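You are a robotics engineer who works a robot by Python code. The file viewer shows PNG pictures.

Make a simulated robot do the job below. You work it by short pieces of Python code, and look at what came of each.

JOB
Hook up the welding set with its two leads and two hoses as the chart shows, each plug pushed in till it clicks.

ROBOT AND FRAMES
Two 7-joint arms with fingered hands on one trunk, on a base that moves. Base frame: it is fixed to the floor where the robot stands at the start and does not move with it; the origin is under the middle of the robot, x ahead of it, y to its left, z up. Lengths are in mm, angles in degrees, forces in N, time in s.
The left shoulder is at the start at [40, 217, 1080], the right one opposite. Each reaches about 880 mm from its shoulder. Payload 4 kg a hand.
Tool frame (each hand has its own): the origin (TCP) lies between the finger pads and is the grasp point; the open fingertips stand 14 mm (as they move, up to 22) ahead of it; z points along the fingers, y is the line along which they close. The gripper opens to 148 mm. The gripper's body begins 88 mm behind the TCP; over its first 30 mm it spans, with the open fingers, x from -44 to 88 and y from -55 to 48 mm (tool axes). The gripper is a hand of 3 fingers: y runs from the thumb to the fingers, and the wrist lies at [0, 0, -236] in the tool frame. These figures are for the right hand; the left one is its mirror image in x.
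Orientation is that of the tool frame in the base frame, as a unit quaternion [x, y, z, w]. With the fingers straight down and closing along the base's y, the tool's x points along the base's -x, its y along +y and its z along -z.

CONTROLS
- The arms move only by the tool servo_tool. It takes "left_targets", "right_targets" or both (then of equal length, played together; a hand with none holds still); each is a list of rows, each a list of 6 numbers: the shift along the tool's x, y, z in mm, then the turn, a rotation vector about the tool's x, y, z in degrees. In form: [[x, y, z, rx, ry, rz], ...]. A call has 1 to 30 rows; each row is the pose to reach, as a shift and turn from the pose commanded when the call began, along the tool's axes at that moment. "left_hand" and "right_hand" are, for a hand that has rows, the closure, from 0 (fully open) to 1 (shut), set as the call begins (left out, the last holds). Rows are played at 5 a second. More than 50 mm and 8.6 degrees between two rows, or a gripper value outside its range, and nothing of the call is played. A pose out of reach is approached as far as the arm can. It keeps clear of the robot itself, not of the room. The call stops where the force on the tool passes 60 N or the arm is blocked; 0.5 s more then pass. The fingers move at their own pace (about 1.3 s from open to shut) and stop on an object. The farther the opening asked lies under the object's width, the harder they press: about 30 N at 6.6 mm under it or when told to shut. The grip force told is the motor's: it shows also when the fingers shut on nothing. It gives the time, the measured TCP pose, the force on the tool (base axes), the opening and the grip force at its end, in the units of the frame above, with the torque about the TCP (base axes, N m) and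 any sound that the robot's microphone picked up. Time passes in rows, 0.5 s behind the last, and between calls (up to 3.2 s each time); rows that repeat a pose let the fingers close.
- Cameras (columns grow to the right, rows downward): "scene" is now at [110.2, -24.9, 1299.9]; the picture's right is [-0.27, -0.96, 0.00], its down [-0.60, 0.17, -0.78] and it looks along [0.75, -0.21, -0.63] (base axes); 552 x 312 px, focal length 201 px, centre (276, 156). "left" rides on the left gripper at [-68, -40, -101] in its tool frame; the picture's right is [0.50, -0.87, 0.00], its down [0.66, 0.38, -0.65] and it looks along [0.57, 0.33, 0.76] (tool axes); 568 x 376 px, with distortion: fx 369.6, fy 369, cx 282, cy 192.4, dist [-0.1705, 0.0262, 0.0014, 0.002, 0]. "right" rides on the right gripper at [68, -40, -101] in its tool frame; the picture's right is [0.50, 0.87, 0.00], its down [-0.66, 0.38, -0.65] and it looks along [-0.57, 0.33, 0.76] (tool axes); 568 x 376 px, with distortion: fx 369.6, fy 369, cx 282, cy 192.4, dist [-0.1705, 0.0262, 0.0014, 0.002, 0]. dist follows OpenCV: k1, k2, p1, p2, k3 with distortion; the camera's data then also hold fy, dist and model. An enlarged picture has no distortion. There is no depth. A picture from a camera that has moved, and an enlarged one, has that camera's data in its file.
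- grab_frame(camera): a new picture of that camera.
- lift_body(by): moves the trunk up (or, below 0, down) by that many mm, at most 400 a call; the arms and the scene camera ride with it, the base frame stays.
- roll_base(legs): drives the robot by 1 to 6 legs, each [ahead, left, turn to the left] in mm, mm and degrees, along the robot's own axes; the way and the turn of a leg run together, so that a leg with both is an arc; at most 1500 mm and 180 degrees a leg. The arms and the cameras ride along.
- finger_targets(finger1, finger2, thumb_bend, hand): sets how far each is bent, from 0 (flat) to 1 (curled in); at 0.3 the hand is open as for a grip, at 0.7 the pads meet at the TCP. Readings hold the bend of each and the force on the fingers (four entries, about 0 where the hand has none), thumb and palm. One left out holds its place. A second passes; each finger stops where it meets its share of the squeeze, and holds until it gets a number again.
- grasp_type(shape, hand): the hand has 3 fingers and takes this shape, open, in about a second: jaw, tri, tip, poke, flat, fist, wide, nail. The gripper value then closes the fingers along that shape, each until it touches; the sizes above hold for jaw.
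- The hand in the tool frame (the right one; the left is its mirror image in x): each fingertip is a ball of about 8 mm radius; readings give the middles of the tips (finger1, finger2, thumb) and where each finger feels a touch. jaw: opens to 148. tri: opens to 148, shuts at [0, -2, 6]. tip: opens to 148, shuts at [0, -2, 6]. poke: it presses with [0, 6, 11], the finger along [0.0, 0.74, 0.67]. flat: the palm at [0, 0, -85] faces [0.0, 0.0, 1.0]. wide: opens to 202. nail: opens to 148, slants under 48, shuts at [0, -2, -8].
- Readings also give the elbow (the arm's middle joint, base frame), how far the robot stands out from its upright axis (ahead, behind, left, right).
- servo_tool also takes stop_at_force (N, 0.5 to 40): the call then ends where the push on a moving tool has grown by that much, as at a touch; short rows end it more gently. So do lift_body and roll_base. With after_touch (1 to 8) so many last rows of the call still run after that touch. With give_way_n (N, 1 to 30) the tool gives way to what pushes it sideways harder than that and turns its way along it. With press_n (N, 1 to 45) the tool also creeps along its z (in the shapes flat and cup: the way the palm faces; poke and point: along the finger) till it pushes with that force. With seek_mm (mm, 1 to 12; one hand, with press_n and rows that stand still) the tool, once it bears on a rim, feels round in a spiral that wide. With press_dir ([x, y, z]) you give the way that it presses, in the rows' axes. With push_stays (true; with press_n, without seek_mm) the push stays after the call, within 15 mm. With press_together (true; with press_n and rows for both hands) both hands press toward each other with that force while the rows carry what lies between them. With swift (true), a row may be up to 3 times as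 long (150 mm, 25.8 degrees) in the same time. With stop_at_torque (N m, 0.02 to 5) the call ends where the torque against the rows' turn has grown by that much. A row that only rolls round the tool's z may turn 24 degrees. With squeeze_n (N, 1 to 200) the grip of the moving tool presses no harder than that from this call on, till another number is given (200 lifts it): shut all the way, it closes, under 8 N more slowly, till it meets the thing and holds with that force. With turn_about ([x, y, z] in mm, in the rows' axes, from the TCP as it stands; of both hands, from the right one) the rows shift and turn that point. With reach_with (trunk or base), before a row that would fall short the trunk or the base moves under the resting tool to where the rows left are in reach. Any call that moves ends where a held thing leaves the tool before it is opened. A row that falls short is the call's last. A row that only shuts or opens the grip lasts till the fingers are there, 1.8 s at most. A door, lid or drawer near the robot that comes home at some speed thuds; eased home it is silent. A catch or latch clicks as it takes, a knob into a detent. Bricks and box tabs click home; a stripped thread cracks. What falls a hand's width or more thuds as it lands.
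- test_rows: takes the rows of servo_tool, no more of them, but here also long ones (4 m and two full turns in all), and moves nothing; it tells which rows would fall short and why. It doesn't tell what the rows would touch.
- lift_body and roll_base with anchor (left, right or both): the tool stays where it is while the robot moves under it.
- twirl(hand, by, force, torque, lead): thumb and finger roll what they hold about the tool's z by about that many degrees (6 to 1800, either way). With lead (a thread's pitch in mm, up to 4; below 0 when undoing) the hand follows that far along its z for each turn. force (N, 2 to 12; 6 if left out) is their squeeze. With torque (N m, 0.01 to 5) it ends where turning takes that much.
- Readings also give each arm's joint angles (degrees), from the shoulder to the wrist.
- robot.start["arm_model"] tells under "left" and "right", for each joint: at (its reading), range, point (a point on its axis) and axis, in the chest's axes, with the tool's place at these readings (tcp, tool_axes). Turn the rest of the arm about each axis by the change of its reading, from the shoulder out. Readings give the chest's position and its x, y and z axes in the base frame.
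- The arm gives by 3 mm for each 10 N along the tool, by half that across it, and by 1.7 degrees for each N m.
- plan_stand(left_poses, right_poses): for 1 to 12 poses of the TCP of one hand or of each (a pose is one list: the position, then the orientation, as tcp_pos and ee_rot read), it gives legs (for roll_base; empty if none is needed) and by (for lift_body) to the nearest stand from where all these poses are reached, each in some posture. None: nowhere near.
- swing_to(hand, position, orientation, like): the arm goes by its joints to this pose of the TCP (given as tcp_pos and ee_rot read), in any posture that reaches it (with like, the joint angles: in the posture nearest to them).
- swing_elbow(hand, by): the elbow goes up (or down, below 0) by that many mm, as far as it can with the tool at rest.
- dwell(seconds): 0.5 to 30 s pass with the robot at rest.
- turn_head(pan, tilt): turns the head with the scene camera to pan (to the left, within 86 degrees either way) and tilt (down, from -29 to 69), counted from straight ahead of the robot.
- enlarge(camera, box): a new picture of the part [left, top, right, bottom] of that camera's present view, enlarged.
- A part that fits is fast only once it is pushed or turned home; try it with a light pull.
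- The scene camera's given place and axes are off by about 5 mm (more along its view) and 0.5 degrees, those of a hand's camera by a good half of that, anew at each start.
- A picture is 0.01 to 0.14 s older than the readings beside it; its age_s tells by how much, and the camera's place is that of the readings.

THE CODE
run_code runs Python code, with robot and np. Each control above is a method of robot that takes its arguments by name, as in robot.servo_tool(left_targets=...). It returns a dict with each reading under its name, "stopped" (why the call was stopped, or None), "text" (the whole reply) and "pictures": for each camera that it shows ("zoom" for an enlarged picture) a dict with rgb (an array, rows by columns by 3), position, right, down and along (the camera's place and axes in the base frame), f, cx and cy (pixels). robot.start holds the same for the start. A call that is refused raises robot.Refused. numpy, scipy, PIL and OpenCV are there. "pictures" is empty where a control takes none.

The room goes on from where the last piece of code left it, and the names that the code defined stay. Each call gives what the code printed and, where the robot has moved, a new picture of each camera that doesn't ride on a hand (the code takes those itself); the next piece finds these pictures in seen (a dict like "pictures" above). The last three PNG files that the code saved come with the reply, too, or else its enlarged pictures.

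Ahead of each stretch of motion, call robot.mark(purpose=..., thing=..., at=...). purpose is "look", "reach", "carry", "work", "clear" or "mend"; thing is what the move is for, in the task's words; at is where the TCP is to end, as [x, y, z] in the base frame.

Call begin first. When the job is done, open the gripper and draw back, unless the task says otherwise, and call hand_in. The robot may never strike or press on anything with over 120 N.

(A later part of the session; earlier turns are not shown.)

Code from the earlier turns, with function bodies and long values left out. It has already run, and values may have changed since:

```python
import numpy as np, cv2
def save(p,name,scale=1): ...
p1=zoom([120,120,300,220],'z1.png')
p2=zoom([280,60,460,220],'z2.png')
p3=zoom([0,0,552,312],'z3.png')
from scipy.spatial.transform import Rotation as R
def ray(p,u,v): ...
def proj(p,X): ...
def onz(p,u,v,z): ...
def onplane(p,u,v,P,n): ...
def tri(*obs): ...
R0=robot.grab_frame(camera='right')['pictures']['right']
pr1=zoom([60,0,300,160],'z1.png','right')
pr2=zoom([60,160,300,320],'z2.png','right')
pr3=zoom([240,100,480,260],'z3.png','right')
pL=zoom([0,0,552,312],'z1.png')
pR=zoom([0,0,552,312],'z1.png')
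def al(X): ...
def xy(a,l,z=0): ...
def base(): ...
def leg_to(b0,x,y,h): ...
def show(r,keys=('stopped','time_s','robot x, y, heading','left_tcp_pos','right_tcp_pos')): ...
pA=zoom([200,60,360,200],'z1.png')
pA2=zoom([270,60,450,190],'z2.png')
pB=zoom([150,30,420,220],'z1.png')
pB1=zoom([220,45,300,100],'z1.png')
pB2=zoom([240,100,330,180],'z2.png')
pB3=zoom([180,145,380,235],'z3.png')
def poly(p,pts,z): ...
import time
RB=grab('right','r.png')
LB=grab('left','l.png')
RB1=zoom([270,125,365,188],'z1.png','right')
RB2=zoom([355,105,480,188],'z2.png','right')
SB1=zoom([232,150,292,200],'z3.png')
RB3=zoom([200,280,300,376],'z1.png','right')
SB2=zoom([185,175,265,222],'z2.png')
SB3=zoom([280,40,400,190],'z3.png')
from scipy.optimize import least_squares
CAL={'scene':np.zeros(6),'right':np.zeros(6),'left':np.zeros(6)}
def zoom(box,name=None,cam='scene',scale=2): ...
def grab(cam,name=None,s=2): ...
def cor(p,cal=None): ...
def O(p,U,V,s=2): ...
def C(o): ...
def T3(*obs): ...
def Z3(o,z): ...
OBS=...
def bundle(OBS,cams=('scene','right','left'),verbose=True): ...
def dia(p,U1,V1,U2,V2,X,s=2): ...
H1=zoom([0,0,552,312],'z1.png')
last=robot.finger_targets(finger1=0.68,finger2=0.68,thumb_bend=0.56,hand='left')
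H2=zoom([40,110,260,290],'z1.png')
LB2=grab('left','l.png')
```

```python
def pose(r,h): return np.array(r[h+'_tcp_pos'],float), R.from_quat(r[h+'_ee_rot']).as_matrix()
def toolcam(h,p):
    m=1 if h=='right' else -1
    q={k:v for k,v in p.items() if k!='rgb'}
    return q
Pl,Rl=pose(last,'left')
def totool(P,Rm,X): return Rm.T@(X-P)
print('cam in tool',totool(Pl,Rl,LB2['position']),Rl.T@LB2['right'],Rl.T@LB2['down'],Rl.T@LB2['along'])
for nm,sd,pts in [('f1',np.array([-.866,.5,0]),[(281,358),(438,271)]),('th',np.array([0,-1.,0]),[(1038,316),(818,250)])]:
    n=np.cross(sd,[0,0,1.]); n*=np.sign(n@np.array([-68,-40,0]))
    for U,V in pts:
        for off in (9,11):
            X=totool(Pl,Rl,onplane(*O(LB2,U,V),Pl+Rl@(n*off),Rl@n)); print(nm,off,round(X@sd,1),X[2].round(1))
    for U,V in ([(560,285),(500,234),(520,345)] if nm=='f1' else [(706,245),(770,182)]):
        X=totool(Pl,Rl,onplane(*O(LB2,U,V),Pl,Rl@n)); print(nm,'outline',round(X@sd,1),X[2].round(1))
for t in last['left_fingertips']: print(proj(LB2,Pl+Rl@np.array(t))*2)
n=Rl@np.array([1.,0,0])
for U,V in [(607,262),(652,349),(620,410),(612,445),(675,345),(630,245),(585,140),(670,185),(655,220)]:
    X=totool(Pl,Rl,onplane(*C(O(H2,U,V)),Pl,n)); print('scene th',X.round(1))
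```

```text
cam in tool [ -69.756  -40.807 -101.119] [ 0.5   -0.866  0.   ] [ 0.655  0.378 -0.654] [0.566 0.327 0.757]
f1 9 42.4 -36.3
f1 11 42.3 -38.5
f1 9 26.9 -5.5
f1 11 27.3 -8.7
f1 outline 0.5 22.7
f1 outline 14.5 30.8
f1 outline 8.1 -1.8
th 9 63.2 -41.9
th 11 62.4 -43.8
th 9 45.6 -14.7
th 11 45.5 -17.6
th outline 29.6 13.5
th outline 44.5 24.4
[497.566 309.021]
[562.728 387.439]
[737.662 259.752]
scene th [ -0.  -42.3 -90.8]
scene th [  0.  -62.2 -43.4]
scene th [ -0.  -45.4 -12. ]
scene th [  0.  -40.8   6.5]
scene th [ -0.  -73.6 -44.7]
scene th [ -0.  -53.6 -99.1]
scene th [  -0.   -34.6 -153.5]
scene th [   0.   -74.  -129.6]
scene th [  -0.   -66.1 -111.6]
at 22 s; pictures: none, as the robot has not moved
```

```python
lib=r'''
import numpy as np
from scipy.spatial.transform import Rotation as R
from scipy.optimize import least_squares
A=np.array([0.946,-0.324,0]);L=np.array([0.324,0.946,0]);Zv=np.array([0,0,1.])
A/=np.linalg.norm(A);L/=np.linalg.norm(L)
WT=np.array([A,L,Zv]).T   # table coords -> base
H0=np.degrees(np.arctan2(A[1],A[0]))
def unit(v): v=np.array(v,float); return v/np.linalg.norm(v)
def hd(deg,pitch=0): 
    d=np.radians(deg);p=np.radians(pitch); return np.array([np.cos(d)*np.cos(p),np.sin(d)*np.cos(p),np.sin(p)])
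def obb(c,ax,half): return ('b',np.array(c,float),np.array(ax,float),np.array(half,float))
def box3(p0,p1,depth,z0,z1):
    p0=np.array([*p0,0.]);p1=np.array([*p1,0.]);u=unit(p1-p0);n=np.cross(u,Zv)
    return obb((p0+p1)/2+n*depth/2+Zv*(z0+z1)/2,[u,n,Zv],[np.linalg.norm(p1-p0)/2,depth/2,(z1-z0)/2])
def prism(tri,th):
    t=np.array(tri,float); n=unit(np.cross(t[1]-t[0],t[2]-t[0])); return ('t',t,n,th)
def sdf(o,P):
    if o[0]=='b':
        q=np.abs((P-o[1])@o[2].T)-o[3]; return np.linalg.norm(np.maximum(q,0),axis=1)+np.minimum(q.max(1),0)
    _,t,n,th=o; h=(P-t[0])@n; Q=P-np.outer(h,n); ins=np.ones(len(P),bool); dm=np.full(len(P),1e9)
    for i in range(3):
        a,b=t[i],t[(i+1)%3]; e=b-a; ins&=np.cross(e,Q-a)@n>=0
        s=np.clip((Q-a)@e/(e@e),0,1); dm=np.minimum(dm,np.linalg.norm(Q-a-np.outer(s,e),axis=1))
    return np.hypot(np.where(ins,0,dm),h)-th/2
OB={}
OB['table']=box3((495,-880),(495,510),760,770,804.5)
OB['torch']=box3((547.5,68),(559,326),196,804,931)
OB['chartbase']=box3((543.6,-11),(564,409),191,930,936)
def board():
    FR=np.array([543.6,-10.7,934]);FL=np.array([564,409,935.]);TL=np.array([713.6,401,1196]);TR=np.array([692,-18,1196.])
    u=unit(FL-FR);v=(TL+TR-FL-FR)/2;h=np.linalg.norm(v)/2;v=unit(v-u*(u@v));return obb((FR+FL+TL+TR)/4,[u,v,np.cross(u,v)],[212,h,3])
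OB['board']=board()
OB['ribL']=prism([(737,316,935),(562,323,935),(693,318,1168)],4)
OB['ribR']=prism([(725,66,935),(549,74,935),(680,68,1168)],4)
OB['cooler']=box3((834.5,8),(920,203),307,804,1019)
OB['coolhandle']=box3((948,38),(956,56),140,1019,1068)
OB['inverter']=box3((643,-353),(643,-158),315,804,1049)
OB['invhandle']=box3((730,-265),(730,-245),140,1049,1098)
OB['work']=box3((1026,-366),(1024,-270),160,804,910)
OB['splash']=box3((1246,-880),(1246,510),12,804,852)
OB['wall']=box3((1310,-3000),(1310,3000),100,0,3000)
def fdirs(h):
    m=1 if h=='right' else -1
    return {'finger1':np.array([m*.866,.5,0]),'finger2':np.array([-m*.866,.5,0]),'thumb_bend':np.array([0,-1.,0])}
def bend(rho): return 0.3+0.4*(82-rho)/74
def handsph(h,rho):
    m=1 if h=='right' else -1; S=[];ez=np.array([0,0,1.])
    for k,d in fdirs(h).items():
        r=rho[k]; b=np.array([40.,-88]); t=np.array([r,6.]); L1,L2=(50,53) if k!='thumb_bend' else (50,55.5)
        D=min(np.linalg.norm(t-b),L1+L2-.1); ang=np.arctan2(t[0]-b[0],t[1]-b[1])+np.arccos((L1*L1+D*D-L2*L2)/(2*L1*D))
        kn=b+L1*np.array([np.sin(ang),np.cos(ang)]); v=t-kn; dj=kn+v*0.64+np.array([v[1],-v[0]])*0.06
        for p,rad in [(t,8),((t+dj)/2,8.5),(dj,9),((dj+kn)/2,9.5),(kn,10.5),((kn+b)/2,11),(b,11)]: S.append([*(d*p[0]+ez*p[1]),rad])
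    for k,d in fdirs(h).items(): S.append([*(d*36+ez*-101),17]); S.append([*(-d*28+ez*-101),16])
    S+=[[0,0,-122,38],[0,0,-150,34],[0,0,-175,35],[0,0,-200,42],[0,0,-236,50]]
    S+=[[m*74,-43,-108,19],[m*55,-32,-110,12]]
    return np.array(S,float)
def clear(P,rad,skip=(),OBS=None):
    best=(1e9,None,None)
    for n,o in (OBS or OB).items():
        if n in skip: continue
        d=sdf(o,P)-rad; i=d.argmin()
        if d[i]<best[0]: best=(round(float(d[i]),1),n,int(i))
    return best
class G:
    "grip: hand, single finger, side sg(+1: single on the left of the pin dir), tilt, plug radius, g = shoulder ahead of grip centre"
    def __init__(s,h,single,sg,phi=30,r=8,g=26,rp=9.5):
        s.h,s.single,s.sg,s.phi,s.r,s.g,s.rp=h,single,sg,phi,r,g,rp
        sd=fdirs(h)[single]; ez=np.array([0,0,1.]); e=sg*np.cross(ez,sd); f=np.radians(phi)
        s.u=e*np.cos(f)+ez*np.sin(f); s.c=sd*(r+8-rp/2)+ez*6; s.left=sg*sd; s.rs=2*r+16-rp/2
        s.sh=s.c+s.u*g
    def frame(s):
        l=unit(s.left-s.u*(s.u@s.left)); return np.array([s.u,l,np.cross(s.u,l)]).T
    def rho(s,op=0): return {k:(s.rs+op if k==s.single else s.rp) for k in fdirs(s.h)}
    def sph(s,op=0): return handsph(s.h,s.rho(op))
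    def pose(s,sh,d,roll=0):
        "tool pose (table coords) putting the plug's shoulder at sh, pin along d; roll>0 leans the hand to the left of the pin"
        d=unit(d); l=unit(np.cross(Zv,d)); F=np.array([d,l,np.cross(d,l)]).T@R.from_euler('x',-roll,degrees=True).as_matrix()
        Rm=F@s.frame().T; return np.array(sh,float)-Rm@s.sh,Rm
    def camang(s):
        m=1 if s.h=='right' else -1; c=s.frame().T@np.array([m*68,-40,0.]); return round(np.degrees(np.arctan2(c[1],c[0]/np.cos(np.radians(s.phi)))))
def handclear(S,P,Rm,skip=(),sl=slice(None)): return clear((P+S[:,:3]@Rm.T)[sl],S[sl,3],skip)
'''
open('lib.py','w').write(lib); exec(lib)
cn=unit([920-834.5,203-8,0]); DC=np.cross(cn,Zv); print(DC,np.degrees(np.arctan2(DC[1],DC[0])))
SOCK={'RETURN':(np.array([854.5,53.6,860]),DC),'SUPPLY':(np.array([898.7,154.6,860]),DC),'POWER':(np.array([558,285,860.]),hd(-2.7)),'OUT':(np.array([553.5,196,860]),hd(-2.7)),'IN':(np.array([549.3,115,860]),hd(-2.7)),'minus':(np.array([643,-201.6,858.5]),hd(0)),'plus':(np.array([644,-312,858.5]),hd(0))}
for sock in ('SUPPLY','RETURN'):
  X,d=SOCK[sock]
  for h in ('right',):
    for single in fdirs(h):
        for sg in (1,-1):
            g=G(h,single,sg); out=[]
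            for roll in (0,15,30,45,55):
                c=min([handclear(g.sph(6),*g.pose(X-d*b,d,roll),skip=('cooler',)) for b in (0,25)]+[handclear(g.sph(6),*g.pose(X-d*25,d,roll))]); out.append(c)
            print(sock,h,single,sg,'cam',g.camang(),out,handclear(g.sph(6),*g.pose(X,d,30),skip=[k for k in OB if k!='cooler']))
```

```text
[ 0.916 -0.402  0.   ] -23.675602633506372
SUPPLY right finger1 1 cam 150 [(-17.4, 'torch', 32), (-12.1, 'torch', 32), (-7.8, 'torch', 32), (-5.0, 'torch', 32), (-4.1, 'torch', 32)] (7.0, 'cooler', 9)
SUPPLY right finger1 -1 cam -30 [(18.3, 'torch', 26), (10.7, 'ribL', 31), (17.0, 'ribL', 31), (29.6, 'cooler', 32), (18.2, 'chartbase', 31)] (-0.2, 'cooler', 32)
SUPPLY right finger2 1 cam -90 [(1.8, 'torch', 21), (10.6, 'torch', 21), (10.7, 'ribL', 31), (23.7, 'torch', 21), (25.9, 'chartbase', 31)] (5.2, 'cooler', 18)
SUPPLY right finger2 -1 cam 90 [(18.3, 'torch', 22), (10.7, 'ribL', 31), (17.0, 'ribL', 31), (31.0, 'table', 16), (13.7, 'table', 32)] (7.0, 'cooler', 2)
SUPPLY right thumb_bend 1 cam 30 [(1.8, 'torch', 23), (10.6, 'torch', 23), (10.7, 'ribL', 31), (23.7, 'torch', 23), (25.9, 'chartbase', 31)] (7.0, 'cooler', 2)
SUPPLY right thumb_bend -1 cam -150 [(-28.3, 'torch', 32), (-22.2, 'torch', 32), (-20.7, 'torch', 32), (-20.9, 'torch', 32), (-16.9, 'torch', 32)] (7.0, 'cooler', 9)
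RETURN right finger1 1 cam 150 [(-28.4, 'torch', 32), (-38.6, 'torch', 32), (-47.5, 'torch', 32), (-44.7, 'torch', 32), (-43.7, 'torch', 32)] (7.0, 'cooler', 9)
RETURN right finger1 -1 cam -30 [(-12.9, 'chartbase', 23), (-11.0, 'torch', 23), (-8.1, 'torch', 26), (-2.8, 'torch', 27), (-10.3, 'torch', 30)] (-0.3, 'cooler', 32)
RETURN right finger2 1 cam -90 [(-18.2, 'torch', 5), (-13.9, 'torch', 5), (-12.1, 'chartbase', 6), (-12.7, 'torch', 21), (-11.6, 'torch', 21)] (5.2, 'cooler', 18)
RETURN right finger2 -1 cam 90 [(-12.9, 'chartbase', 25), (-11.0, 'torch', 25), (-8.1, 'torch', 22), (-2.8, 'torch', 27), (-10.3, 'torch', 30)] (7.0, 'cooler', 2)
RETURN right thumb_bend 1 cam 30 [(-18.2, 'torch', 12), (-13.9, 'torch', 12), (-12.1, 'chartbase', 13), (-12.7, 'torch', 23), (-11.6, 'torch', 23)] (-0.1, 'cooler', 32)
RETURN right thumb_bend -1 cam -150 [(-28.3, 'torch', 32), (-22.2, 'torch', 32), (-20.7, 'torch', 32), (-23.9, 'torch', 32), (-28.6, 'torch', 32)] (7.0, 'cooler', 9)
at 22 s; pictures: none, as the robot has not moved
```

```python
lib2=r'''
def rotax(a,t):
    K=np.array([[0,-a[2],a[1]],[a[2],0,-a[0]],[-a[1],a[0],0]]); return np.eye(3)+np.sin(t)*K+(1-np.cos(t))*K@K
class Arm:
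    def __init__(s,m):
        s.q0=np.array(m['at']); s.rng=np.array(m['range']); s.pt=np.array(m['point']); s.ax=np.array([unit(a) for a in m['axis']]); s.tcp=np.array(m['tcp'])
        U,_,V=np.linalg.svd(np.array(m['tool_axes']).T); s.R0=U@V
    def fk(s,q):
        Rm=np.eye(3); t=np.zeros(3); pts=[];axs=[]
        for i in range(7):
            pts.append(Rm@s.pt[i]+t); axs.append(Rm@s.ax[i]); Ri=rotax(s.ax[i],np.radians(q[i]-s.q0[i])); t=t+Rm@(s.pt[i]-Ri@s.pt[i]); Rm=Rm@Ri
        return Rm@s.tcp+t,Rm@s.R0,np.array(pts),np.array(axs)
    def ik(s,P,Rt,q,it=60,marg=3,cen=0.0):
        q=np.array(q,float); lo=s.rng[:,0]+marg; hi=s.rng[:,1]-marg
        for k in range(it):
            p,Rm,pts,axs=s.fk(q); e=np.r_[P-p,200*R.from_matrix(Rt@Rm.T).as_rotvec()]
            if np.linalg.norm(e)<0.3 and (k>3 or cen==0): break
            J=np.vstack([np.cross(axs,p-pts).T,200*axs.T]); n=np.linalg.norm(e)
            if n>80: e=e*80/n
            free=np.ones(7,bool)
            for _ in range(3):
                Jf=J*free; Ji=Jf.T@np.linalg.inv(Jf@Jf.T+60*np.eye(6)); dq=np.degrees(Ji@e)
                if cen and k<3:
                    gq=-cen*((q-s.rng.mean(1))/(np.ptp(s.rng,axis=1)/2))**5; dq=dq+(np.eye(7)-Ji@Jf)@(gq*free)
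                bad=((q+dq<lo)&(dq<0)|(q+dq>hi)&(dq>0))&free
                if not bad.any(): break
                free&=~bad
            q=np.clip(q+dq,lo,hi)
        p,Rm,pts,axs=s.fk(q); return q,float(np.linalg.norm(np.r_[P-p,200*R.from_matrix(Rt@Rm.T).as_rotvec()]))
def chest(st):
    "st=(a,l,heading in table coords, chest z)"
    return np.array([st[0],st[1],st[3]],float)+4*hd(st[2]),R.from_euler('z',st[2],degrees=True).as_matrix()
def armsph(h,q,st):
    c,Rc=chest(st); p,Rm,pts,_=ARM[h].fk(q); W=c+pts@Rc.T; S=[]
    for t in np.linspace(0,1,7): S.append([*(W[1]*(1-t)+W[3]*t),62 if t in (0,1) else 55])
    for t in np.linspace(0,1,7)[1:]: S.append([*(W[3]*(1-t)+W[5]*t),50 if t>.8 else 45])
    return np.array(S),W
def ikw(h,st,P,Rm,q,**k):
    c,Rc=chest(st); return ARM[h].ik(Rc.T@(P-c),Rc.T@Rm,q,**k)
def fkw(h,st,q):
    c,Rc=chest(st); p,Rm,_,_=ARM[h].fk(q); return c+Rc@p,Rc@Rm
def qmarg(h,q): r=ARM[h].rng; return float(np.minimum(q-r[:,0],r[:,1]-q).min())
def sols(h,st,P,Rm,n=30,seed=0):
    rs=np.random.RandomState(seed); out=[]; r=ARM[h].rng
    for i in range(n):
        q,e=ikw(h,st,P,Rm,r[:,0]+np.ptp(r,axis=1)*(.1+.8*rs.rand(7)),it=80)
        if e<1:
            S,W=armsph(h,q,st); out.append((q,W[3],clear(S[:,:3],S[:,3]),qmarg(h,q)))
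    return out
def rr(a,b): return np.degrees(np.linalg.norm(R.from_matrix(a.T@b).as_rotvec()))
def interp(wps,mm=35,deg=7):
    "list of (P,R) -> dense list without the first"
    out=[]
    for (P0,R0_),(P1,R1_) in zip(wps[:-1],wps[1:]):
        rv=R.from_matrix(R0_.T@R1_).as_rotvec(); n=max(1,int(np.ceil(max(np.linalg.norm(P1-P0)/mm,np.degrees(np.linalg.norm(rv))/deg))))
        for t in np.arange(1,n+1)/n: out.append((P0+(P1-P0)*t,R0_@R.from_rotvec(rv*t).as_matrix()))
    return out
def track(h,st,path,q,S=None,cen=6,skip=('table',)):
    qs=[];worst=0;ca=(1e9,);ch=(1e9,);mg=1e9
    for i,(P,Rm) in enumerate(path):
        s_=st[i] if isinstance(st,list) else st
        q,e=ikw(h,s_,P,Rm,q,cen=cen); qs.append(q); worst=max(worst,e); a,W=armsph(h,q,s_); ca=min(ca,clear(a[:,:3],a[:,3])+(i,)); mg=min(mg,qmarg(h,q))
        if S is not None: ch=min(ch,handclear(S,P,Rm,skip)+(i,))
    return dict(q=np.array(qs),err=round(worst,1),arm=ca,hand=ch,marg=round(mg))
'''
open('lib2.py','w').write(lib2); exec(lib2)
ARM={h:Arm(robot.start['arm_model'][h]) for h in ('left','right')}
def tpose(r,h): P,Rm=pose(r,h); return WT.T@P,WT.T@Rm
def stand(r=None):
    r=r or last; b=r['robot x, y, heading']; p=WT.T@np.array([b[0],b[1],0]); return (p[0],p[1],b[2]-H0,r['chest position'][2])
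print(np.round(stand(),1))
for h in ARM:
    P,Rm=fkw(h,stand(),last[h+'_joint angles']); P2,R2=tpose(last,h); print(h,P,P2,rr(Rm,R2),armsph(h,last[h+'_joint angles'],stand())[1][3],al(np.array(last[h+'_elbow'])))
    c=np.array(last['chest position']);Rc=np.array(last['chest axes']).T; print(al(c+Rc@ARM[h].fk(last[h+'_joint angles'])[0]))
Pr,Rr=pose(last,'right'); cd=unit([68,-40,0]); n=Rr@np.cross(cd,[0,0,1.])
for U,V in [(997,285),(966,259),(931,295),(955,315),(950,247)]:
    X=totool(Pr,Rr,onplane(*C(O(H1,U,V)),Pr,n)); print('cam radial',round(X@cd),round(X[2]))
print(al(cor(H1)['position']), totool(Pr,Rr,cor(H1)['position']))
print('work',T3(O(H2,750,456),O(pB1,572,387)),[Z3(O(H2,750,456),z) for z in (900,910)],[Z3(O(H2,735,483),z) for z in (900,910)])
```

```text
[ 847.2  934.7  -85.4 1229.1]
left [1007.426  446.165 1332.752] [ 994.072  456.632 1336.6  ] 0.6080852850246627 [1163.746  657.87  1475.272] [1161.3  657.8 1471.3]
[ 992.9  461.3 1338.3]
right [ 620.633  541.014 1386.017] [ 604.757  552.034 1384.9  ] 0.6074024160559726 [ 470.106  759.046 1535.125] [ 467.8  758.2 1532.2]
[ 605.8  557.2 1387.2]
cam radial 103 -118
cam radial 90 -133
cam radial 77 -112
cam radial 88 -100
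cam radial 83 -140
[ 819.1  826.1 1506.9] [ 257.208  236.281 -118.209]
work (array([1019. , -323.1,  926.9]), [1.3, 1.3]) [array([1026.7, -375.7,  900. ]), array([1023.3, -355.9,  910. ])] [array([1036.7, -289.9,  900. ]), array([1033.1, -271.5,  910. ])]
at 22 s; pictures: none, as the robot has not moved
```

```python
lib=lib.replace("S+=[[m*74,-43,-108,19],[m*55,-32,-110,12]]","S+=[[m*77,-44.5,-116,17.5],[m*55,-32,-115,10]]").replace("box3((1026,-366),(1024,-270),160,804,910)","box3((1024,-366),(1024,-262),160,804,915)")
open('lib.py','w').write(lib); exec(lib)
PL={'bo':(np.array([881.3,274.5,812.7]),hd(184.3)),'bi':(np.array([879.6,232.2,813]),hd(189.5)),'ri':(np.array([1017.8,359,812.7]),hd(-5)),'ro':(np.array([1022.3,398.7,813]),hd(0.6))}
for n in ('bo','bi'):
  for h,single,sg in [('left','thumb_bend',-1),('left','finger1',-1),('left','finger1',1),('left','thumb_bend',1)]:
    g=G(h,single,sg); print(n,h,single,sg,g.camang(),[handclear(g.sph(5),*g.pose(*PL[n],roll=sg*ro),skip=('table',)) for ro in (0,7,10)])
def arc(g,sh0,h0,r0,sh1,h1,r1,n=8,bulge=np.zeros(3)):
    return [g.pose(np.array(sh0)*(1-t)+np.array(sh1)*t+np.array(bulge)*4*t*(1-t),hd(h0+(h1-h0)*t),r0+(r1-r0)*t) for t in np.linspace(0,1,n)]
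st=(790,800,-90,1230)
for h,single,sg in [('left','thumb_bend',-1),('left','finger2',-1),('left','finger1',1),('right','finger1',-1)]:
    g=G(h,single,sg); X,d=SOCK['SUPPLY']
    pk=g.pose(*PL['bo'],roll=sg*7); up=(pk[0]+[0,0,120],pk[1])
    cur=fkw(h,st,last[h+'_joint angles'])
    path=interp([cur,up,pk,up]+arc(g,PL['bo'][0]+[0,0,120],184,sg*7,X-d*45+[0,20,30],336.3,40,bulge=[0,60,0])+[g.pose(X-d*25,d,40),g.pose(X,d,40)])
    t=track(h,st,path,last[h+'_joint angles'],g.sph(3)); print(h,single,sg,t['err'],t['arm'],t['hand'],t['marg'],len(path)); print(t['q'][::6].round(0))
```

```text
bo left thumb_bend -1 -30 [(31.9, 'cooler', 21), (41.8, 'cooler', 5), (44.9, 'cooler', 4)]
bo left finger1 -1 -150 [(31.9, 'cooler', 23), (41.8, 'cooler', 12), (44.9, 'cooler', 11)]
bo left finger1 1 30 [(22.4, 'cooler', 4), (9.5, 'cooler', 32), (3.5, 'cooler', 32)]
bo left thumb_bend 1 150 [(20.0, 'cooler', 18), (15.8, 'cooler', 18), (14.2, 'cooler', 18)]
bi left thumb_bend -1 -30 [(-4.9, 'cooler', 5), (3.7, 'cooler', 5), (7.7, 'cooler', 5)]
bi left finger1 -1 -150 [(-4.9, 'cooler', 12), (3.7, 'cooler', 12), (7.7, 'cooler', 12)]
bi left finger1 1 30 [(-11.1, 'cooler', 4), (-15.0, 'cooler', 4), (-17.3, 'cooler', 32)]
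bi left thumb_bend 1 150 [(-13.3, 'cooler', 18), (-17.2, 'cooler', 18), (-18.7, 'cooler', 18)]
left thumb_bend -1 71.9 (-4.8, 'wall', 6, 29) (7.0, 'cooler', 2, 53) 3 54
[[ 131.   20. -104.   72.  -98.  126.  -90.]
 [ 111.   37.  -96.  102. -103.   92.  -95.]
 [  87.   44.  -97.  102. -104.   63. -132.]
 [  74.   41.  -99.   92. -102.   51. -144.]
 [  83.   45.  -97.  105. -108.   58. -123.]
 [  77.   47.  -94.  118. -133.   63.  -71.]
 [  69.   43.  -89.  125. -158.   77.  -28.]
 [  94.   26. -122.  120. -161.   72.   34.]
 [ 102.   -2. -144.  106. -161.   78.   89.]]
left finger2 -1 83.8 (-5.1, 'wall', 6, 27) (-3.2, 'cooler', 32, 12) 3 52
[[ 130.   21. -104.   71.  -98.  127.  -82.]
 [ 103.   37.  -93.   96. -100.   93.  -40.]
 [  75.   43.  -90.   97. -107.   62.  -24.]
 [  75.   43.  -90.   97. -107.   62.  -24.]
 [  76.   46.  -88.  110. -120.   65.   12.]
 [  70.   46.  -86.  121. -143.   71.   60.]
 [  88.   37. -114.  125. -161.   67.  125.]
 [  92.   21. -120.  113. -161.   82.  142.]
 [  79.   10.  -97.   81. -161.  103.  142.]]
left finger1 1 78.2 (-8.3, 'wall', 6, 28) (5.2, 'cooler', 18, 51) 3 52
[[ 130.   21. -104.   71.  -98.  127.  -86.]
 [ 104.   37.  -94.   95.  -96.   94.  -74.]
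 [  77.   40.  -91.   89.  -94.   72.  -92.]
 [  76.   40.  -90.   89.  -95.   73.  -92.]
 [  75.   46.  -88.  105. -105.   66.  -54.]
 [  69.   47.  -85.  120. -133.   63.    1.]
 [  80.   39. -104.  125. -161.   67.   61.]
 [  86.   25. -109.  113. -161.   81.   91.]
 [  96.   -1. -134.   93. -158.   87.  138.]]
right finger1 -1 549.5 (112.2, 'board', 12, 54) (-9.9, 'board', 16, 8) 3 58
[[ -27.  144.   62.   89.  -93.  135.   85.]
 [ -44.  144.   80.  107. -101.  128.  101.]
 [ -44.  144.   80.  114. -103.  128.   95.]
 [ -44.  144.   77.  122. -110.  128.   89.]
 [ -44.  144.   78.  127. -117.  128.   93.]
 [ -44.  144.   80.  129. -117.  128.   73.]
 [ -44.  144.   81.  133. -117.  128.   42.]
 [ -44.  144.   84.  135. -117.  128.   13.]
 [ -44.  144.   84.  138. -121.  128.  -17.]
 [ -44.  144.   29.  129. -146.   19.    7.]]
at 22 s; pictures: none, as the robot has not moved
```

```python
lib3=r'''
from scipy.optimize import brentq
def sp1(w,p,q):
    p=p-w*(w@p);q=q-w*(w@q); return np.arctan2(w@np.cross(p,q),p@q)
def dec3(w1,w2,w3,Rm):
    p=w3;q=Rm@w3; c=w1@w2; al_=(c*(w2@p)-w1@q)/(c*c-1); be=(c*(w1@q)-w2@p)/(c*c-1); x=np.cross(w1,w2); g2=(1-al_*al_-be*be-2*al_*be*c)/(x@x)
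    if g2<0: return []
    out=[]
    for sg in (1,-1):
        z=al_*w1+be*w2+sg*np.sqrt(g2)*x; t2=sp1(w2,p,z); t1=sp1(w1,z,q); M=(rotax(w1,t1)@rotax(w2,t2)).T@Rm; v=unit(np.cross(w3,[.3,.5,.8])); out.append(np.degrees([t1,t2,sp1(w3,v,M@v)]))
    return out
def wrap(x): return (x+180)%360-180
def allik(h,st,P,Rm,sw=np.arange(-180,180,6.)):
    a=ARM[h]; c,Rc=chest(st); P=Rc.T@(P-c); Rt=Rc.T@Rm@a.R0.T; S=a.pt[1]; W=P+Rt@(a.pt[5]-a.tcp); D=np.linalg.norm(W-S)
    f=lambda q4: a.pt[3]+rotax(a.ax[3],np.radians(q4-a.q0[3]))@(a.pt[5]-a.pt[3])-S
    qs=np.arange(2,145,2.); ds=np.array([np.linalg.norm(f(q)) for q in qs]); i0=ds.argmax()
    if D>ds.max() or D<ds[-1]: return []
    q4=np.interp(-D,-ds[i0:],qs[i0:]); v=unit(f(q4)); e=a.pt[3]-S; e=unit(e-v*(e@v)); F0=np.array([v,e,np.cross(v,e)]).T
    n=unit(W-S); dn=unit(-Zv+n*n[2]); ou=np.cross(n,dn)*(1 if h=='left' else -1); out=[]
    for s in sw:
        e=dn*np.cos(np.radians(s))+ou*np.sin(np.radians(s)); Rs=np.array([n,e,np.cross(n,e)]).T@F0.T
        Rw=(Rs@rotax(a.ax[3],np.radians(q4-a.q0[3]))).T@Rt; ws=dec3(*a.ax[4:7],Rw)
        for t in dec3(*a.ax[:3],Rs):
            for w in ws:
                q=wrap(np.r_[t,q4-a.q0[3],w]+a.q0); m=qmarg(h,q)
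                if m>0: out.append((s,q,m))
    return out
def summ(h,st,P,Rm,minc=15,minm=6):
    res={}
    for s,q,m in allik(h,st,P,Rm):
        S,W=armsph(h,q,st); c=clear(S[:,:3],S[:,3])
        if m>minm and c[0]>minc: res.setdefault('j6+' if q[5]>0 else 'j6-',[]).append((s,q,m,c))
    for k,v in res.items():
        b=max(v,key=lambda x:min(x[2],x[3][0]/2)); print('   ',k,'sw',[int(x[0]) for x in v][::max(1,len(v)//8)],int(v[-1][0]),'best',int(b[0]),b[1].round(0),round(b[2]),b[3])
    if not res: print('    none')
def swivel(h,q):
    _,_,pts,_=ARM[h].fk(q); S=pts[1]; n=unit(pts[5]-S); dn=unit(-Zv+n*n[2]); ou=np.cross(n,dn)*(1 if h=='left' else -1); e=pts[3]-S; return np.degrees(np.arctan2(e@ou,e@dn))
'''
open('lib3.py','w').write(lib3); exec(lib3)
print([swivel(h,last[h+'_joint angles']) for h in ARM])
st=(760,800,-90,1230)
for h,single,sg in [('left','thumb_bend',-1),('right','finger1',-1)]:
    g=G(h,single,sg); print(h,single,sg)
    for n,ps in [('pick bo',g.pose(*PL['bo'],roll=sg*7)),('mid',g.pose([900,280,950],hd(260),15)),('SUPPLY40',g.pose(*SOCK['SUPPLY'],40)),('SUPPLY20',g.pose(*SOCK['SUPPLY'],20)),('pick ri',g.pose(*PL['ri'],roll=sg*7)),('RETURN45',g.pose(*SOCK['RETURN'],45)),('OUT',g.pose(*SOCK['OUT'],15))]:
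        print(' ',n); summ(h,st,*ps)
```

```text
[np.float64(114.7652546254031), np.float64(123.10823483735686)]
left thumb_bend -1
  pick bo
    j6- sw [-30, -12, 6, 24, 42, 60, 78, 96, 114, 132] 132 best 30 [  30.   21.  -19.   88.   91. -112.   62.] 44 (81.5, 'cooler', 12)
    j6+ sw [-30, -18, -6, 72, 84, 96, 108, 120, 132] 132 best 108 [  78.   41. -111.   88.  -89.   40. -151.] 21 (52.1, 'wall', 6)
  mid
    j6+ sw [18, 66, 114, 120, 126] 126 best 120 [ 108.   44. -133.  126. -146.   46.   -4.] 14 (34.7, 'wall', 6)
    j6- sw [114, 120, 126] 126 best 120 [ 108.   44. -133.  126.   58.  -46. -160.] 12 (34.7, 'wall', 6)
  SUPPLY40
    j6- sw [-12, 6, 24, 42, 60, 78, 96, 114, 132] 132 best 24 [  31.    5.  -37.   92.   15. -103. -126.] 28 (49.8, 'ribL', 12)
    j6+ sw [-12, -6, 0, 6, 12, 18, 24, 30, 36, 42, 48, 54, 60, 66, 72] 72 best 24 [ 31.   5. -37.  92. 131. 103. -10.] 28 (49.8, 'ribL', 12)
  SUPPLY20
    j6- sw [-6, 12, 30, 48, 66, 84, 102, 120, 138] 138 best 12 [  37.   -6.  -27.   80.   22. -121. -136.] 17 (33.8, 'ribL', 12)
    j6+ sw [-6, 6, 18, 30, 42, 54, 108, 120, 132] 138 best 12 [ 37.  -6. -27.  80. 118. 121. -39.] 17 (33.8, 'ribL', 12)
  pick ri
    j6- sw [78, 84, 90, 96, 102, 108, 114, 120, 126, 132] 132 best 102 [  76.   26. -110.  100.  111. -120.  -66.] 37 (95.4, 'chartbase', 12)
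    j6+ sw [102, 108, 114, 120, 126, 132] 132 best 114 [  84.   22. -123.  100. -137.  106.   42.] 24 (95.4, 'chartbase', 12)
  RETURN45
    j6- sw [-6, 12, 30, 48, 66, 84, 102, 120] 132 best 6 [  40.  -11.  -21.   60.  -10.  -73. -140.] 12 (23.0, 'chartbase', 12)
    j6+ sw [-6, 0, 6, 12, 18, 24, 30, 36, 42, 48, 54, 126, 132] 132 best 6 [ 40. -11. -21.  60. 130.  73.  -1.] 12 (23.0, 'chartbase', 12)
  OUT
    none
right finger1 -1
  pick bo
    none
  mid
    none
  SUPPLY40
    j6- sw [30, 36, 42] 42 best 42 [ 45.  -2. -62.  76.  26. -78. 161.] 11 (17.7, 'board', 7)
    j6+ sw [30] 30 best 30 [ 40.  -6. -52.  76. 157.  78. -72.] 7 (15.2, 'chartbase', 9)
  SUPPLY20
    none
  pick ri
    j6- sw [18, 24, 30, 36, 42] 42 best 36 [ 44. -10. -60.  72.  78. -92. 156.] 13 (29.5, 'chartbase', 9)
    j6+ sw [36, 42] 42 best 42 [  47.   -9.  -65.   72. -150.   87.  -74.] 14 (21.3, 'board', 6)
  RETURN45
    none
  OUT
    j6- sw [-132, -114, -18, 0, 18, 36, 54, 72, 90, 108, 126] 126 best 60 [ 46.  40. -43.  79. 102. -84. 104.] 62 (136.3, 'board', 12)
    j6+ sw [-132, -114, -18, 48, 66, 84, 102, 120] 132 best 90 [  66.   48.  -83.   79.  -97.   58. -116.] 56 (136.4, 'board', 12)
at 22 s; pictures: none, as the robot has not moved
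```

```python
def jpath(h,st,q0,q1,n=16): return [np.array(q0)+(np.array(q1)-np.array(q0))*t for t in np.linspace(0,1,n)]
def jcheck(h,st,qs,g=None,S=None,skip=()):
    ca=(1e9,);ch=(1e9,);pl=[]
    if S is None: S=g.sph(3)
    for i,q in enumerate(qs):
        P,Rm=fkw(h,st,q); a,W=armsph(h,q,st); ca=min(ca,clear(a[:,:3],a[:,3])+(i,)); ch=min(ch,handclear(S,P,Rm,skip)+(i,))
        if g is not None:
            u=Rm@g.u; pl.append([*(P+Rm@g.sh),np.degrees(np.arctan2(u[1],u[0]))%360,np.degrees(np.arcsin(u[2]))])
        else: pl.append([*P,0,0])
    return ca,ch,np.array(pl)
def good(h,st,ps,minc=25,minm=10,step=12.):
    out=[]
    for s,q,m in allik(h,st,*ps,sw=np.arange(-36,140,step)):
        S,W=armsph(h,q,st)
        if m>minm and clear(S[:,:3],S[:,3])[0]>minc: out.append((s,q,m))
    return out
st=(760,800,-90,1230); h='left'
for single,sg in [('thumb_bend',-1),('finger2',-1)]:
    g=G(h,single,sg); X,d=SOCK['SUPPLY']
    pk=g.pose(*PL['bo'],roll=sg*7); up=(pk[0]+[0,15,110],pk[1]); pre=g.pose(X-d*50+[20,70,70],d,40)
    res=[]
    for s0,q0,m0 in good(h,st,up):
        for s1,q1,m1 in good(h,st,pre):
            if np.abs(q1-q0).max()>190: continue
            ca,ch,pl=jcheck(h,st,jpath(h,st,q0,q1,10),g); dev=np.linalg.norm(pl[:,:3]-np.linspace(pl[0,:3],pl[-1,:3],10),axis=1).max()
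            res.append((round(dev),ca[0],ch[0],s0,s1,q0.round(0),q1.round(0),pl))
    res=[r for r in res if min(r[1:3])>10]; res.sort(key=lambda r:r[0]); print(single,len(res))
    for r in res[:5]: print(r[:7])
    if res: print(res[0][7].round(0))
```

```text
thumb_bend 75
(36, 62.3, 36.8, np.float64(24.0), np.float64(84.0), array([  36.,   20.,  -13.,  101.,  112., -141.,   91.]), array([  70.,   20.,  -95.,  116.,   74., -136.,  -51.]))
(38, 73.4, 35.2, np.float64(24.0), np.float64(72.0), array([  36.,   20.,  -13.,  101.,  112., -141.,   91.]), array([  60.,   20.,  -84.,  116.,   71., -143.,  -57.]))
(50, 78.7, 34.7, np.float64(24.0), np.float64(60.0), array([  36.,   20.,  -13.,  101.,  112., -141.,   91.]), array([  51.,   18.,  -73.,  116.,   66., -147.,  -65.]))
(50, 72.7, 40.1, np.float64(36.0), np.float64(84.0), array([  39.,   27.,  -23.,  101.,  108., -125.,   86.]), array([  70.,   20.,  -95.,  116.,   74., -136.,  -51.]))
(53, 47.7, 24.4, np.float64(24.0), np.float64(96.0), array([  36.,   20.,  -13.,  101.,  112., -141.,   91.]), array([  79.,   18., -107.,  116.,   75., -127.,  -46.]))
[[881. 289. 923. 184.  -0.]
 [866. 293. 917. 167. -11.]
 [857. 295. 911. 149. -24.]
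 [854. 294. 907. 129. -37.]
 [856. 289. 904. 102. -48.]
 [860. 282. 905.  67. -52.]
 [864. 272. 909.  34. -46.]
 [868. 262. 915.   9. -33.]
 [871. 253. 923. 351. -17.]
 [873. 245. 930. 336.  -0.]]
finger2 22
(54, 78.6, 17.5, np.float64(24.0), np.float64(36.0), array([  36.,   20.,  -13.,  101.,  112., -141., -149.]), array([  35.,   10.,  -52.,  116.,   46., -145.,   29.]))
(60, 66.7, 17.5, np.float64(24.0), np.float64(24.0), array([  36.,   20.,  -13.,  101.,  112., -141., -149.]), array([  29.,    4.,  -43.,  116.,   33., -138.,   13.]))
(60, 78.6, 17.5, np.float64(36.0), np.float64(36.0), array([  39.,   27.,  -23.,  101.,  108., -125., -154.]), array([  35.,   10.,  -52.,  116.,   46., -145.,   29.]))
(65, 65.8, 17.5, np.float64(24.0), np.float64(12.0), array([  36.,   20.,  -13.,  101.,  112., -141., -149.]), array([  23.,   -3.,  -35.,  116.,   20., -130.,   -3.]))
(65, 66.7, 17.5, np.float64(36.0), np.float64(24.0), array([  39.,   27.,  -23.,  101.,  108., -125., -154.]), array([  29.,    4.,  -43.,  116.,   33., -138.,   13.]))
[[881. 290. 923. 184.   0.]
 [876. 278. 905. 202.  -5.]
 [874. 266. 891. 220.  -9.]
 [874. 255. 882. 238. -11.]
 [877. 245. 879. 256. -10.]
 [879. 237. 881. 274.  -6.]
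 [881. 233. 889. 291.  -1.]
 [881. 233. 901. 307.   3.]
 [878. 237. 915. 323.   3.]
 [873. 245. 930. 336.  -0.]]
at 22 s; pictures: none, as the robot has not moved
```

```python
lib4=r'''
def dp(h,sts,path,q0=None,step=8.,jump=38,wc=0.4,first=40):
    layers=[]
    for i,ps in enumerate(path):
        st=sts[i] if isinstance(sts,list) else sts; Ly=[]
        for s,q,m in allik(h,st,*ps,sw=np.arange(-40,145,step)):
            S,W=armsph(h,q,st); c=clear(S[:,:3],S[:,3])[0]; Ly.append((s,q,min(m,c*wc,30),m,c))
        if not Ly: return None,i
        layers.append(Ly)
    V=np.array([x[2] if q0 is None or np.abs(x[1]-q0).max()<first else -99 for x in layers[0]]); Cs=np.zeros(len(V)); back=[]
    for a,b in zip(layers[:-1],layers[1:]):
        D=np.abs(np.array([x[1] for x in a])[:,None]-np.array([x[1] for x in b])[None]); m=np.array([x[2] for x in b])
        Vn=np.where(D.max(2)<jump,np.minimum(V[:,None],m[None]),-99); Cn=Cs[:,None]+(D**2).sum(2)+(30-m[None])**2
        k=(Vn-1e-4*Cn).argmax(0); j=np.arange(len(b)); V=Vn[k,j]; Cs=Cn[k,j]; back.append(k)
        if V.max()<=-99: return None,len(back)
    j=(V-1e-4*Cs).argmax(); v=V[j]; out=[layers[-1][j]]
    for k,Ly in zip(back[::-1],layers[-2::-1]): j=k[j]; out.append(Ly[j])
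    return out[::-1],round(float(v),1)
def pdp(o,n=1):
    for x in o[::n]: print('   ',int(x[0]),x[1].round(0),round(x[3]),round(x[4]))
'''
open('lib4.py','w').write(lib4); exec(lib4)
t0=time.time()
h='left'; g=G(h,'thumb_bend',-1); X,d=SOCK['SUPPLY']
for st in [(760,800,-90,1230),(660,800,-90,1230),(660,800,-90,1330),(760,800,-120,1300),(860,800,-120,1230),(700,800,-60,1300)]:
  for roll in (25,40):
    pk=g.pose(*PL['bo'],roll=-7)
    path=[pk]+arc(g,PL['bo'][0]+[0,10,70],184,-7,X-d*45+[5,30,30],336.3,roll,n=12,bulge=[0,40,0])+[g.pose(X,d,roll)]
    o,v=dp(h,st,path); print(st,roll,v if o else ('fail',v))
    if o: pdp(o,4)
print(time.time()-t0)
```

```text
(760, 800, -90, 1230) 25 0.4
    112 [  81.   40. -116.   88.  -85.   36. -151.] 21 56
    120 [  98.   42. -131.  116. -137.   37.  -48.] 16 45
    128 [ 101.   24. -137.  122. -164.   65.   32.] 0 142
    128 [  97.    3. -132.   95. -145.   85.   63.] 15 14
(760, 800, -90, 1230) 40 ('fail', 11)
(660, 800, -90, 1230) 25 ('fail', 12)
(660, 800, -90, 1230) 40 ('fail', 12)
(660, 800, -90, 1330) 25 ('fail', 12)
(660, 800, -90, 1330) 40 ('fail', 12)
(760, 800, -120, 1300) 25 ('fail', 12)
(760, 800, -120, 1300) 40 ('fail', 11)
(860, 800, -120, 1230) 25 ('fail', 10)
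(860, 800, -120, 1230) 40 ('fail', 10)
(700, 800, -60, 1300) 25 ('fail', 0)
(700, 800, -60, 1300) 40 ('fail', 0)
17.22498917579651
at 22 s; pictures: none, as the robot has not moved
```

```python
def swings(h,st,g,ps0,ps1,turn,n=12,top=4,minm=12,stp=12.,maxd=260):
    res=[]
    G1=good(h,st,ps1,minm=minm,step=stp)
    for s0,q0,m0 in good(h,st,ps0,minm=minm,step=stp):
        for s1,q1,m1 in G1:
            if np.abs(q1-q0).max()>maxd: continue
            ca,ch,pl=jcheck(h,st,jpath(h,st,q0,q1,n),g); dev=np.linalg.norm(pl[:,:3]-np.linspace(pl[0,:3],pl[-1,:3],n),axis=1).max()
            tt=wrap(np.diff(pl[:,3])).sum()
            if abs(tt-turn)<60 and min(ca[0],ch[0])>10: res.append((round(dev+np.abs(pl[:,4]).max()),ca[0],ch[0],int(s0),int(s1),q0.round(0),q1.round(0),pl))
    res.sort(key=lambda r:r[0]); print(len(res))
    for r in res[:top]: print(r[:7])
    if res: print(res[0][7].round(0))
    return res
st=(760,800,-90,1230)
g=G(h,'thumb_bend',-1)
pk=g.pose(*PL['bo'],roll=-7); up=(pk[0]+[0,15,110],pk[1]); pre=g.pose(X-d*50+[20,70,70],d,40)
res=swings(h,st,g,up,pre,152)
for single,sg in [('finger1',1),('finger2',1)]:
    g=G(h,single,sg); pk=g.pose(*PL['bo'],roll=3); up=(pk[0]+[0,15,110],pk[1]); pre=g.pose(X-d*50+[20,70,70],d,40)
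    res=swings(h,st,g,up,pre,152)
```

```text
24
(213, 44.7, 23.1, 120, 120, array([ 103.,   42., -130.,  101.,  -75.,   35., -146.]), array([  95.,   10., -127.,  116.,   75., -108.,  -38.]))
(225, 44.7, 34.7, 120, 108, array([ 103.,   42., -130.,  101.,  -75.,   35., -146.]), array([  87.,   15., -117.,  116.,   75., -118.,  -42.]))
(237, 44.7, 40.9, 120, 96, array([ 103.,   42., -130.,  101.,  -75.,   35., -146.]), array([  79.,   18., -107.,  116.,   75., -127.,  -46.]))
(245, 26.9, 11.4, 108, 120, array([  93.,   46., -114.,  101.,  -89.,   46., -143.]), array([  95.,   10., -127.,  116.,   75., -108.,  -38.]))
[[ 881.  289.  923.  184.    0.]
 [ 820.  278.  952.  196.   12.]
 [ 774.  260.  981.  210.   20.]
 [ 745.  237. 1004.  228.   24.]
 [ 732.  211. 1017.  246.   23.]
 [ 732.  189. 1018.  263.   18.]
 [ 744.  173. 1007.  278.   11.]
 [ 765.  167.  988.  292.    4.]
 [ 791.  174.  967.  305.   -2.]
 [ 819.  191.  947.  317.   -4.]
 [ 848.  216.  934.  328.   -3.]
 [ 873.  245.  930.  336.   -0.]]
44
(186, 50.3, 14.2, 120, 132, array([ 102.,   41., -129.,   98.,  -65.,   44.,  -95.]), array([ 103.,    4., -135.,  113.,   75.,  -95.,   21.]))
(197, 50.3, 28.1, 120, 120, array([ 102.,   41., -129.,   98.,  -65.,   44.,  -95.]), array([  97.,   10., -126.,  113.,   76., -105.,   17.]))
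(209, 50.3, 23.1, 120, 108, array([ 102.,   41., -129.,   98.,  -65.,   44.,  -95.]), array([  89.,   14., -116.,  113.,   76., -115.,   14.]))
(221, 50.3, 21.8, 120, 96, array([ 102.,   41., -129.,   98.,  -65.,   44.,  -95.]), array([  81.,   18., -105.,  113.,   76., -125.,   11.]))
[[881. 290. 923. 184.  -0.]
 [827. 272. 945. 196.   8.]
 [785. 252. 965. 211.  14.]
 [757. 230. 980. 227.  16.]
 [741. 210. 986. 243.  14.]
 [738. 192. 984. 258.  10.]
 [745. 181. 974. 273.   4.]
 [762. 178. 960. 287.  -1.]
 [785. 184. 944. 301.  -5.]
 [813. 199. 932. 314.  -6.]
 [844. 220. 927. 326.  -4.]
 [873. 245. 930. 336.  -0.]]
18
(276, 50.4, 22.7, 120, 96, array([ 102.,   41., -129.,   98.,  -65.,   44.,  145.]), array([  81.,   18., -105.,  113.,   76., -125., -109.]))
(285, 50.4, 24.4, 120, 84, array([ 102.,   41., -129.,   98.,  -65.,   44.,  145.]), array([  72.,   19.,  -94.,  113.,   74., -134., -114.]))
(305, 33.0, 12.4, 108, 108, array([  93.,   45., -114.,   98.,  -80.,   55.,  149.]), array([  89.,   15., -116.,  113.,   76., -115., -106.]))
(306, 50.4, 19.5, 120, 72, array([ 102.,   41., -129.,   98.,  138.,  -44.,  -12.]), array([ 62.,  19., -83., 113., 142., 141., -49.]))
[[ 881.  289.  923.  184.   -0.]
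 [ 814.  276.  955.  168.    9.]
 [ 766.  258.  986.  155.    9.]
 [ 736.  236. 1009.  150.   -0.]
 [ 721.  211. 1019.  152.  -15.]
 [ 721.  187. 1014.  158.  -32.]
 [ 734.  171.  996.  166.  -53.]
 [ 759.  166.  971.  177.  -76.]
 [ 791.  176.  946.  348.  -79.]
 [ 825.  197.  928.  353.  -51.]
 [ 854.  222.  923.  349.  -24.]
 [ 873.  245.  930.  336.   -0.]]
at 22 s; pictures: none, as the robot has not moved
```

```python
def gp(g,c,head,pitch=0,roll=0):
    "pose from the grip centre c"
    d=hd(head,pitch); return g.pose(np.array(c,float)+d*g.g,d,roll)
def gpath(g,keys,mm=60,deg=15):
    out=[gp(g,keys[0][:3],*keys[0][3:])]
    for a,b in zip(keys[:-1],keys[1:]):
        a=np.array(a,float);b=np.array(b,float); n=max(1,int(np.ceil(max(np.linalg.norm((b-a)[:3])/mm,np.linalg.norm((b-a)[3:])/deg))))
        for t in np.arange(1,n+1)/n: k=a+(b-a)*t; out.append(gp(g,k[:3],*k[3:]))
    return out
def hc(g,path,skip=('table',),op=0):
    S=g.sph(op); return min(handclear(S,*p,skip)+(i,) for i,p in enumerate(path))
h='left'
for single in ('thumb_bend','finger1'):
    g=G(h,single,-1)
    k1=[(905,237,813,189,0,-8),(900,260,950,189,0,-8),(860,280,1150,230,10,0),(820,280,1230,270,25,0)]
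    p1_=gpath(g,k1); print(single,hc(g,p1_))
    for st in [(780,800,-90,1230),(780,800,-90,1330)]:
        o,v=dp(h,st,p1_); print(st,v if o else ('fail',v,len(p1_)))
        if o: pdp(o,3); pdp(o[-1:])
    k2=[(820,150,1230,0,25,0),(820,-88,1210,0,25,0),(760,-88,1060,20,15,-5),(600,-75,1010,60,0,0),(510,-60,920,70,0,0),(490,20,880,40,0,0),(480,115,860,-3,0,0),(523,116,860,-3,0,0)]
    p2_=gpath(g,k2); print(single,hc(g,p2_))
    for st in [(180,-200,0,1330),(150,-100,0,1330),(200,-280,25,1330)]:
        o,v=dp(h,st,p2_); print(st,v if o else ('fail',v,len(p2_)))
        if o: pdp(o,3); pdp(o[-1:])
```

```text
thumb_bend (5.6, 'cooler', 5, 0)
(780, 800, -90, 1230) 16.3
    120 [  85.   32. -125.   81.  -73.   29. -149.] 22 56
    120 [ 105.   37. -128.   99.  -77.   35. -136.] 19 49
    120 [ 126.   38. -129.  116.  -98.   36.  -73.] 18 43
    128 [ 138.   26. -122.  128. -133.   65.   -8.] 16 116
    136 [ 142.   16. -120.  126. -134.   80.    3.] 18 172
(780, 800, -90, 1330) 7.7
    96 [  60.   30.  -95.   65.  -94.   41. -160.] 12 56
    112 [  86.   38. -117.   92.  -92.   36. -135.] 30 48
    120 [ 112.   38. -130.  117. -123.   33.  -55.] 17 44
    128 [ 125.   23. -127.  133. -156.   73.    5.] 8 131
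    136 [ 130.   11. -126.  131. -154.   87.   16.] 10 172
thumb_bend (7.4, 'torch', 2, 19)
(180, -200, 0, 1330) ('fail', 15, 20)
(150, -100, 0, 1330) 6.5
    120 [ 123.   42. -133.  107.   60.  -53. -166.] 6 138
    120 [ 113.   20. -120.  103.   68.  -74. -148.] 24 121
    120 [ 103.    3. -119.   94.   83.  -95. -127.] 26 101
    112 [  94.   -2. -115.   96.  111. -116.  -85.] 21 119
    104 [  83.   -2. -116.  105.  116. -121.  -50.] 21 101
    104 [  72.   11. -128.  126.   86. -124.  -58.] 18 87
    128 [  70.   44. -140.  135.   28.  -92. -122.] 7 176
    120 [  70.   47. -131.  130.   31.  -84. -134.] 14 142
(200, -280, 25, 1330) ('fail', 15, 20)
finger1 (5.6, 'cooler', 12, 0)
(780, 800, -90, 1230) 16.3
    48 [ 41.  27. -40.  81.  89. -90. -57.] 50 56
    48 [  50.   31.  -38.   99.  104. -109.  -32.] 45 78
    48 [  63.   32.  -38.  116.  109. -119.   25.] 28 75
    80 [  97.   30.  -71.  128.  100. -120.   89.] 16 94
    96 [ 110.   22.  -83.  126.  105. -128.  114.] 18 141
(780, 800, -90, 1330) 11.3
    48 [ 37.  22. -42.  65.  83. -75. -75.] 45 56
    48 [ 40.  29. -39.  92.  92. -96. -47.] 52 89
    48 [  49.   32.  -38.  117.   93. -108.   12.] 27 73
    72 [  77.   29.  -69.  133.   85. -126.   89.] 11 98
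    88 [  93.   21.  -85.  131.   95. -139.  123.] 13 147
finger1 (7.4, 'torch', 9, 19)
(180, -200, 0, 1330) ('fail', 15, 20)
(150, -100, 0, 1330) ('fail', 16, 20)
(200, -280, 25, 1330) ('fail', 15, 20)
at 22 s; pictures: none, as the robot has not moved
```

```python
g=G(h,'thumb_bend',-1)
qH=np.array([138,18,-120,126,-134,80,3.])
for hm,rl in ((65,0),(30,-25)):
    k2=[(820,150,1230,0,25,0),(820,-88,1210,0,25,0),(760,-88,1060,hm*.3,15,-5),(600,-75,1010,hm*.9,5,rl*.3),(510,-60,920,hm,0,rl),(490,20,880,hm*.6,0,rl*.5),(480,115,860,-3,0,0),(523,116,860,-3,0,0)]
    p2_=gpath(g,k2); print(hm,rl,hc(g,p2_[:-1]))
    for st in [(50,-100,0,1330),(50,-250,0,1330),(100,-350,10,1330),(50,50,0,1330),(50,100,-20,1330),(50,-100,-20,1330),(120,-450,30,1330)]:
        o,v=dp(h,st,p2_,q0=qH,first=65); print(st,v if o else ('fail',v,len(p2_)))
        if o and v>8: pdp(o,4); pdp(o[-1:])
```

```text
65 0 (18.0, 'inverter', 18, 9)
(50, -100, 0, 1330) ('fail', 16, 20)
(50, -250, 0, 1330) ('fail', 15, 20)
(100, -350, 10, 1330) ('fail', 1, 20)
(50, 50, 0, 1330) ('fail', 5, 20)
(50, 100, -20, 1330) ('fail', 17, 20)
(50, -100, -20, 1330) ('fail', 15, 20)
(120, -450, 30, 1330) ('fail', 0, 20)
30 -25 (13.1, 'inverter', 18, 9)
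(50, -100, 0, 1330) ('fail', 16, 19)
(50, -250, 0, 1330) ('fail', 15, 19)
(100, -350, 10, 1330) ('fail', 1, 19)
(50, 50, 0, 1330) ('fail', 7, 19)
(50, 100, -20, 1330) ('fail', 17, 19)
(50, -100, -20, 1330) ('fail', 15, 19)
(120, -450, 30, 1330) ('fail', 0, 19)
at 22 s; pictures: none, as the robot has not moved
```

```python
for hm,rl in ((65,0),):
    k2=[(820,150,1230,0,25,0),(820,-88,1210,0,25,0),(760,-88,1060,hm*.3,15,-5),(600,-75,1010,hm*.9,5,rl*.3),(510,-60,920,hm,0,rl),(490,20,880,hm*.6,0,rl*.5),(480,115,860,-3,0,0),(523,116,860,-3,0,0)]
    p2_=gpath(g,k2)
    for zl in (1080,980):
      for st in [(80,-100,0),(80,-250,0),(80,-50,-15),(100,-300,20)]:
        sts=[(*st,float(np.interp(p[0][2],[1020,1220],[zl,1330]))) for p in p2_]
        o,v=dp(h,sts,p2_,q0=qH,first=65); print(zl,st,v if o else ('fail',v,len(p2_)))
        if o and v>8: pdp(o,4); pdp(o[-1:])
```

```text
1080 (80, -100, 0) ('fail', 17, 20)
1080 (80, -250, 0) ('fail', 16, 20)
1080 (80, -50, -15) ('fail', 16, 20)
1080 (100, -300, 20) ('fail', 1, 20)
980 (80, -100, 0) ('fail', 17, 20)
980 (80, -250, 0) 1.4
980 (80, -50, -15) ('fail', 16, 20)
980 (100, -300, 20) ('fail', 1, 20)
at 22 s; pictures: none, as the robot has not moved
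```

```python
from scipy.optimize import minimize
Aend=SOCK['SUPPLY'][0]-DC*48
def bluelen(g,ps,rho=28):
    P,Rm=ps; u=Rm@g.u; E=P+Rm@g.sh-u*48
    def tot(pts):
        pts=[Aend]+pts+[E]; l=sum(np.linalg.norm(b-a) for a,b in zip(pts[:-1],pts[1:]))
        for v,w in ((-DC,unit(pts[1]-pts[0])),(-u,unit(pts[-2]-E))): th=np.arccos(np.clip(v@w,-1,1)); l+=rho*(th-np.sin(th))
        return l
    if E[0]>740: return tot([])
    K=lambda z: np.array([747,54,z]); K2=lambda z: np.array([543,63,z]); Ed=lambda a: np.array([a,-18,926.])
    if E[2]>926 and E[0]>520: return min(tot([K(z),Ed(a)]) for z in (860,880,900,920) for a in range(545,740,20))
    if E[1]>63: return tot([K(860),K2(860)])
    return tot([K(870)])
g=G(h,'finger1',-1); qH=np.array([97,26,-75,126,100,-122,100.])
k2=[(820,150,1230,0,20,0),(820,-85,1215,0,20,0),(770,-85,1080,10,20,0),(680,-80,1030,25,15,-8),(590,-75,1000,30,10,-15),(520,-50,920,35,0,-22),(497,0,880,35,0,-15),(488,70,865,20,0,-5),(483,117,860,-3,0,0),(523,116,860,-3,0,0)]
p2_=gpath(g,k2); print([handclear(g.sph(),*p,('table',))[:2] for p in p2_]); print([round(bluelen(g,p)) for p in p2_])
for st in [(80,-100,0,1330),(120,-250,0,1330),(100,-300,20,1330),(100,-200,15,1330),(120,-400,35,1330)]:
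    o,v=dp(h,st,p2_,q0=qH,first=65); print(st,v if o else ('fail',v,len(p2_)))
    if o and v>8: pdp(o,3); pdp(o[-1:])
```

```text
[(38.1, 'board'), (33.8, 'board'), (29.5, 'board'), (40.8, 'board'), (58.8, 'board'), (29.2, 'board'), (19.5, 'board'), (26.8, 'board'), (30.4, 'inverter'), (12.6, 'inverter'), (15.1, 'inverter'), (34.8, 'board'), (26.5, 'board'), (22.4, 'board'), (24.5, 'board'), (38.0, 'board'), (44.5, 'board'), (47.6, 'torch'), (48.4, 'torch'), (47.4, 'torch'), (7.4, 'torch')]
[391, 398, 414, 438, 468, 439, 413, 392, 413, 418, 439, 469, 490, 520, 516, 514, 513, 517, 519, 531, 485]
(80, -100, 0, 1330) 18.7
    96 [101.  40. -99.  85.  77. -66.  44.] 48 148
    96 [ 97.  20. -95.  80.  74. -79.  63.] 43 136
    96 [ 89.  11. -98.  82.  66. -90.  85.] 34 93
    96 [  81.    1. -103.   85.   87. -125.  124.] 24 131
    96 [  77.   -1. -108.   92.  113. -140.  149.] 22 148
    104 [  75.    7. -121.  104.   97. -118.  149.] 23 138
    104 [  64.   40. -117.  125.   48.  -99.  114.] 19 174
    112 [  69.   47. -120.  119.   37.  -73.   91.] 25 142
(120, -250, 0, 1330) ('fail', 1, 21)
(100, -300, 20, 1330) ('fail', 1, 21)
(100, -200, 15, 1330) ('fail', 1, 21)
(120, -400, 35, 1330) ('fail', 0, 21)
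at 22 s; pictures: none, as the robot has not moved
```

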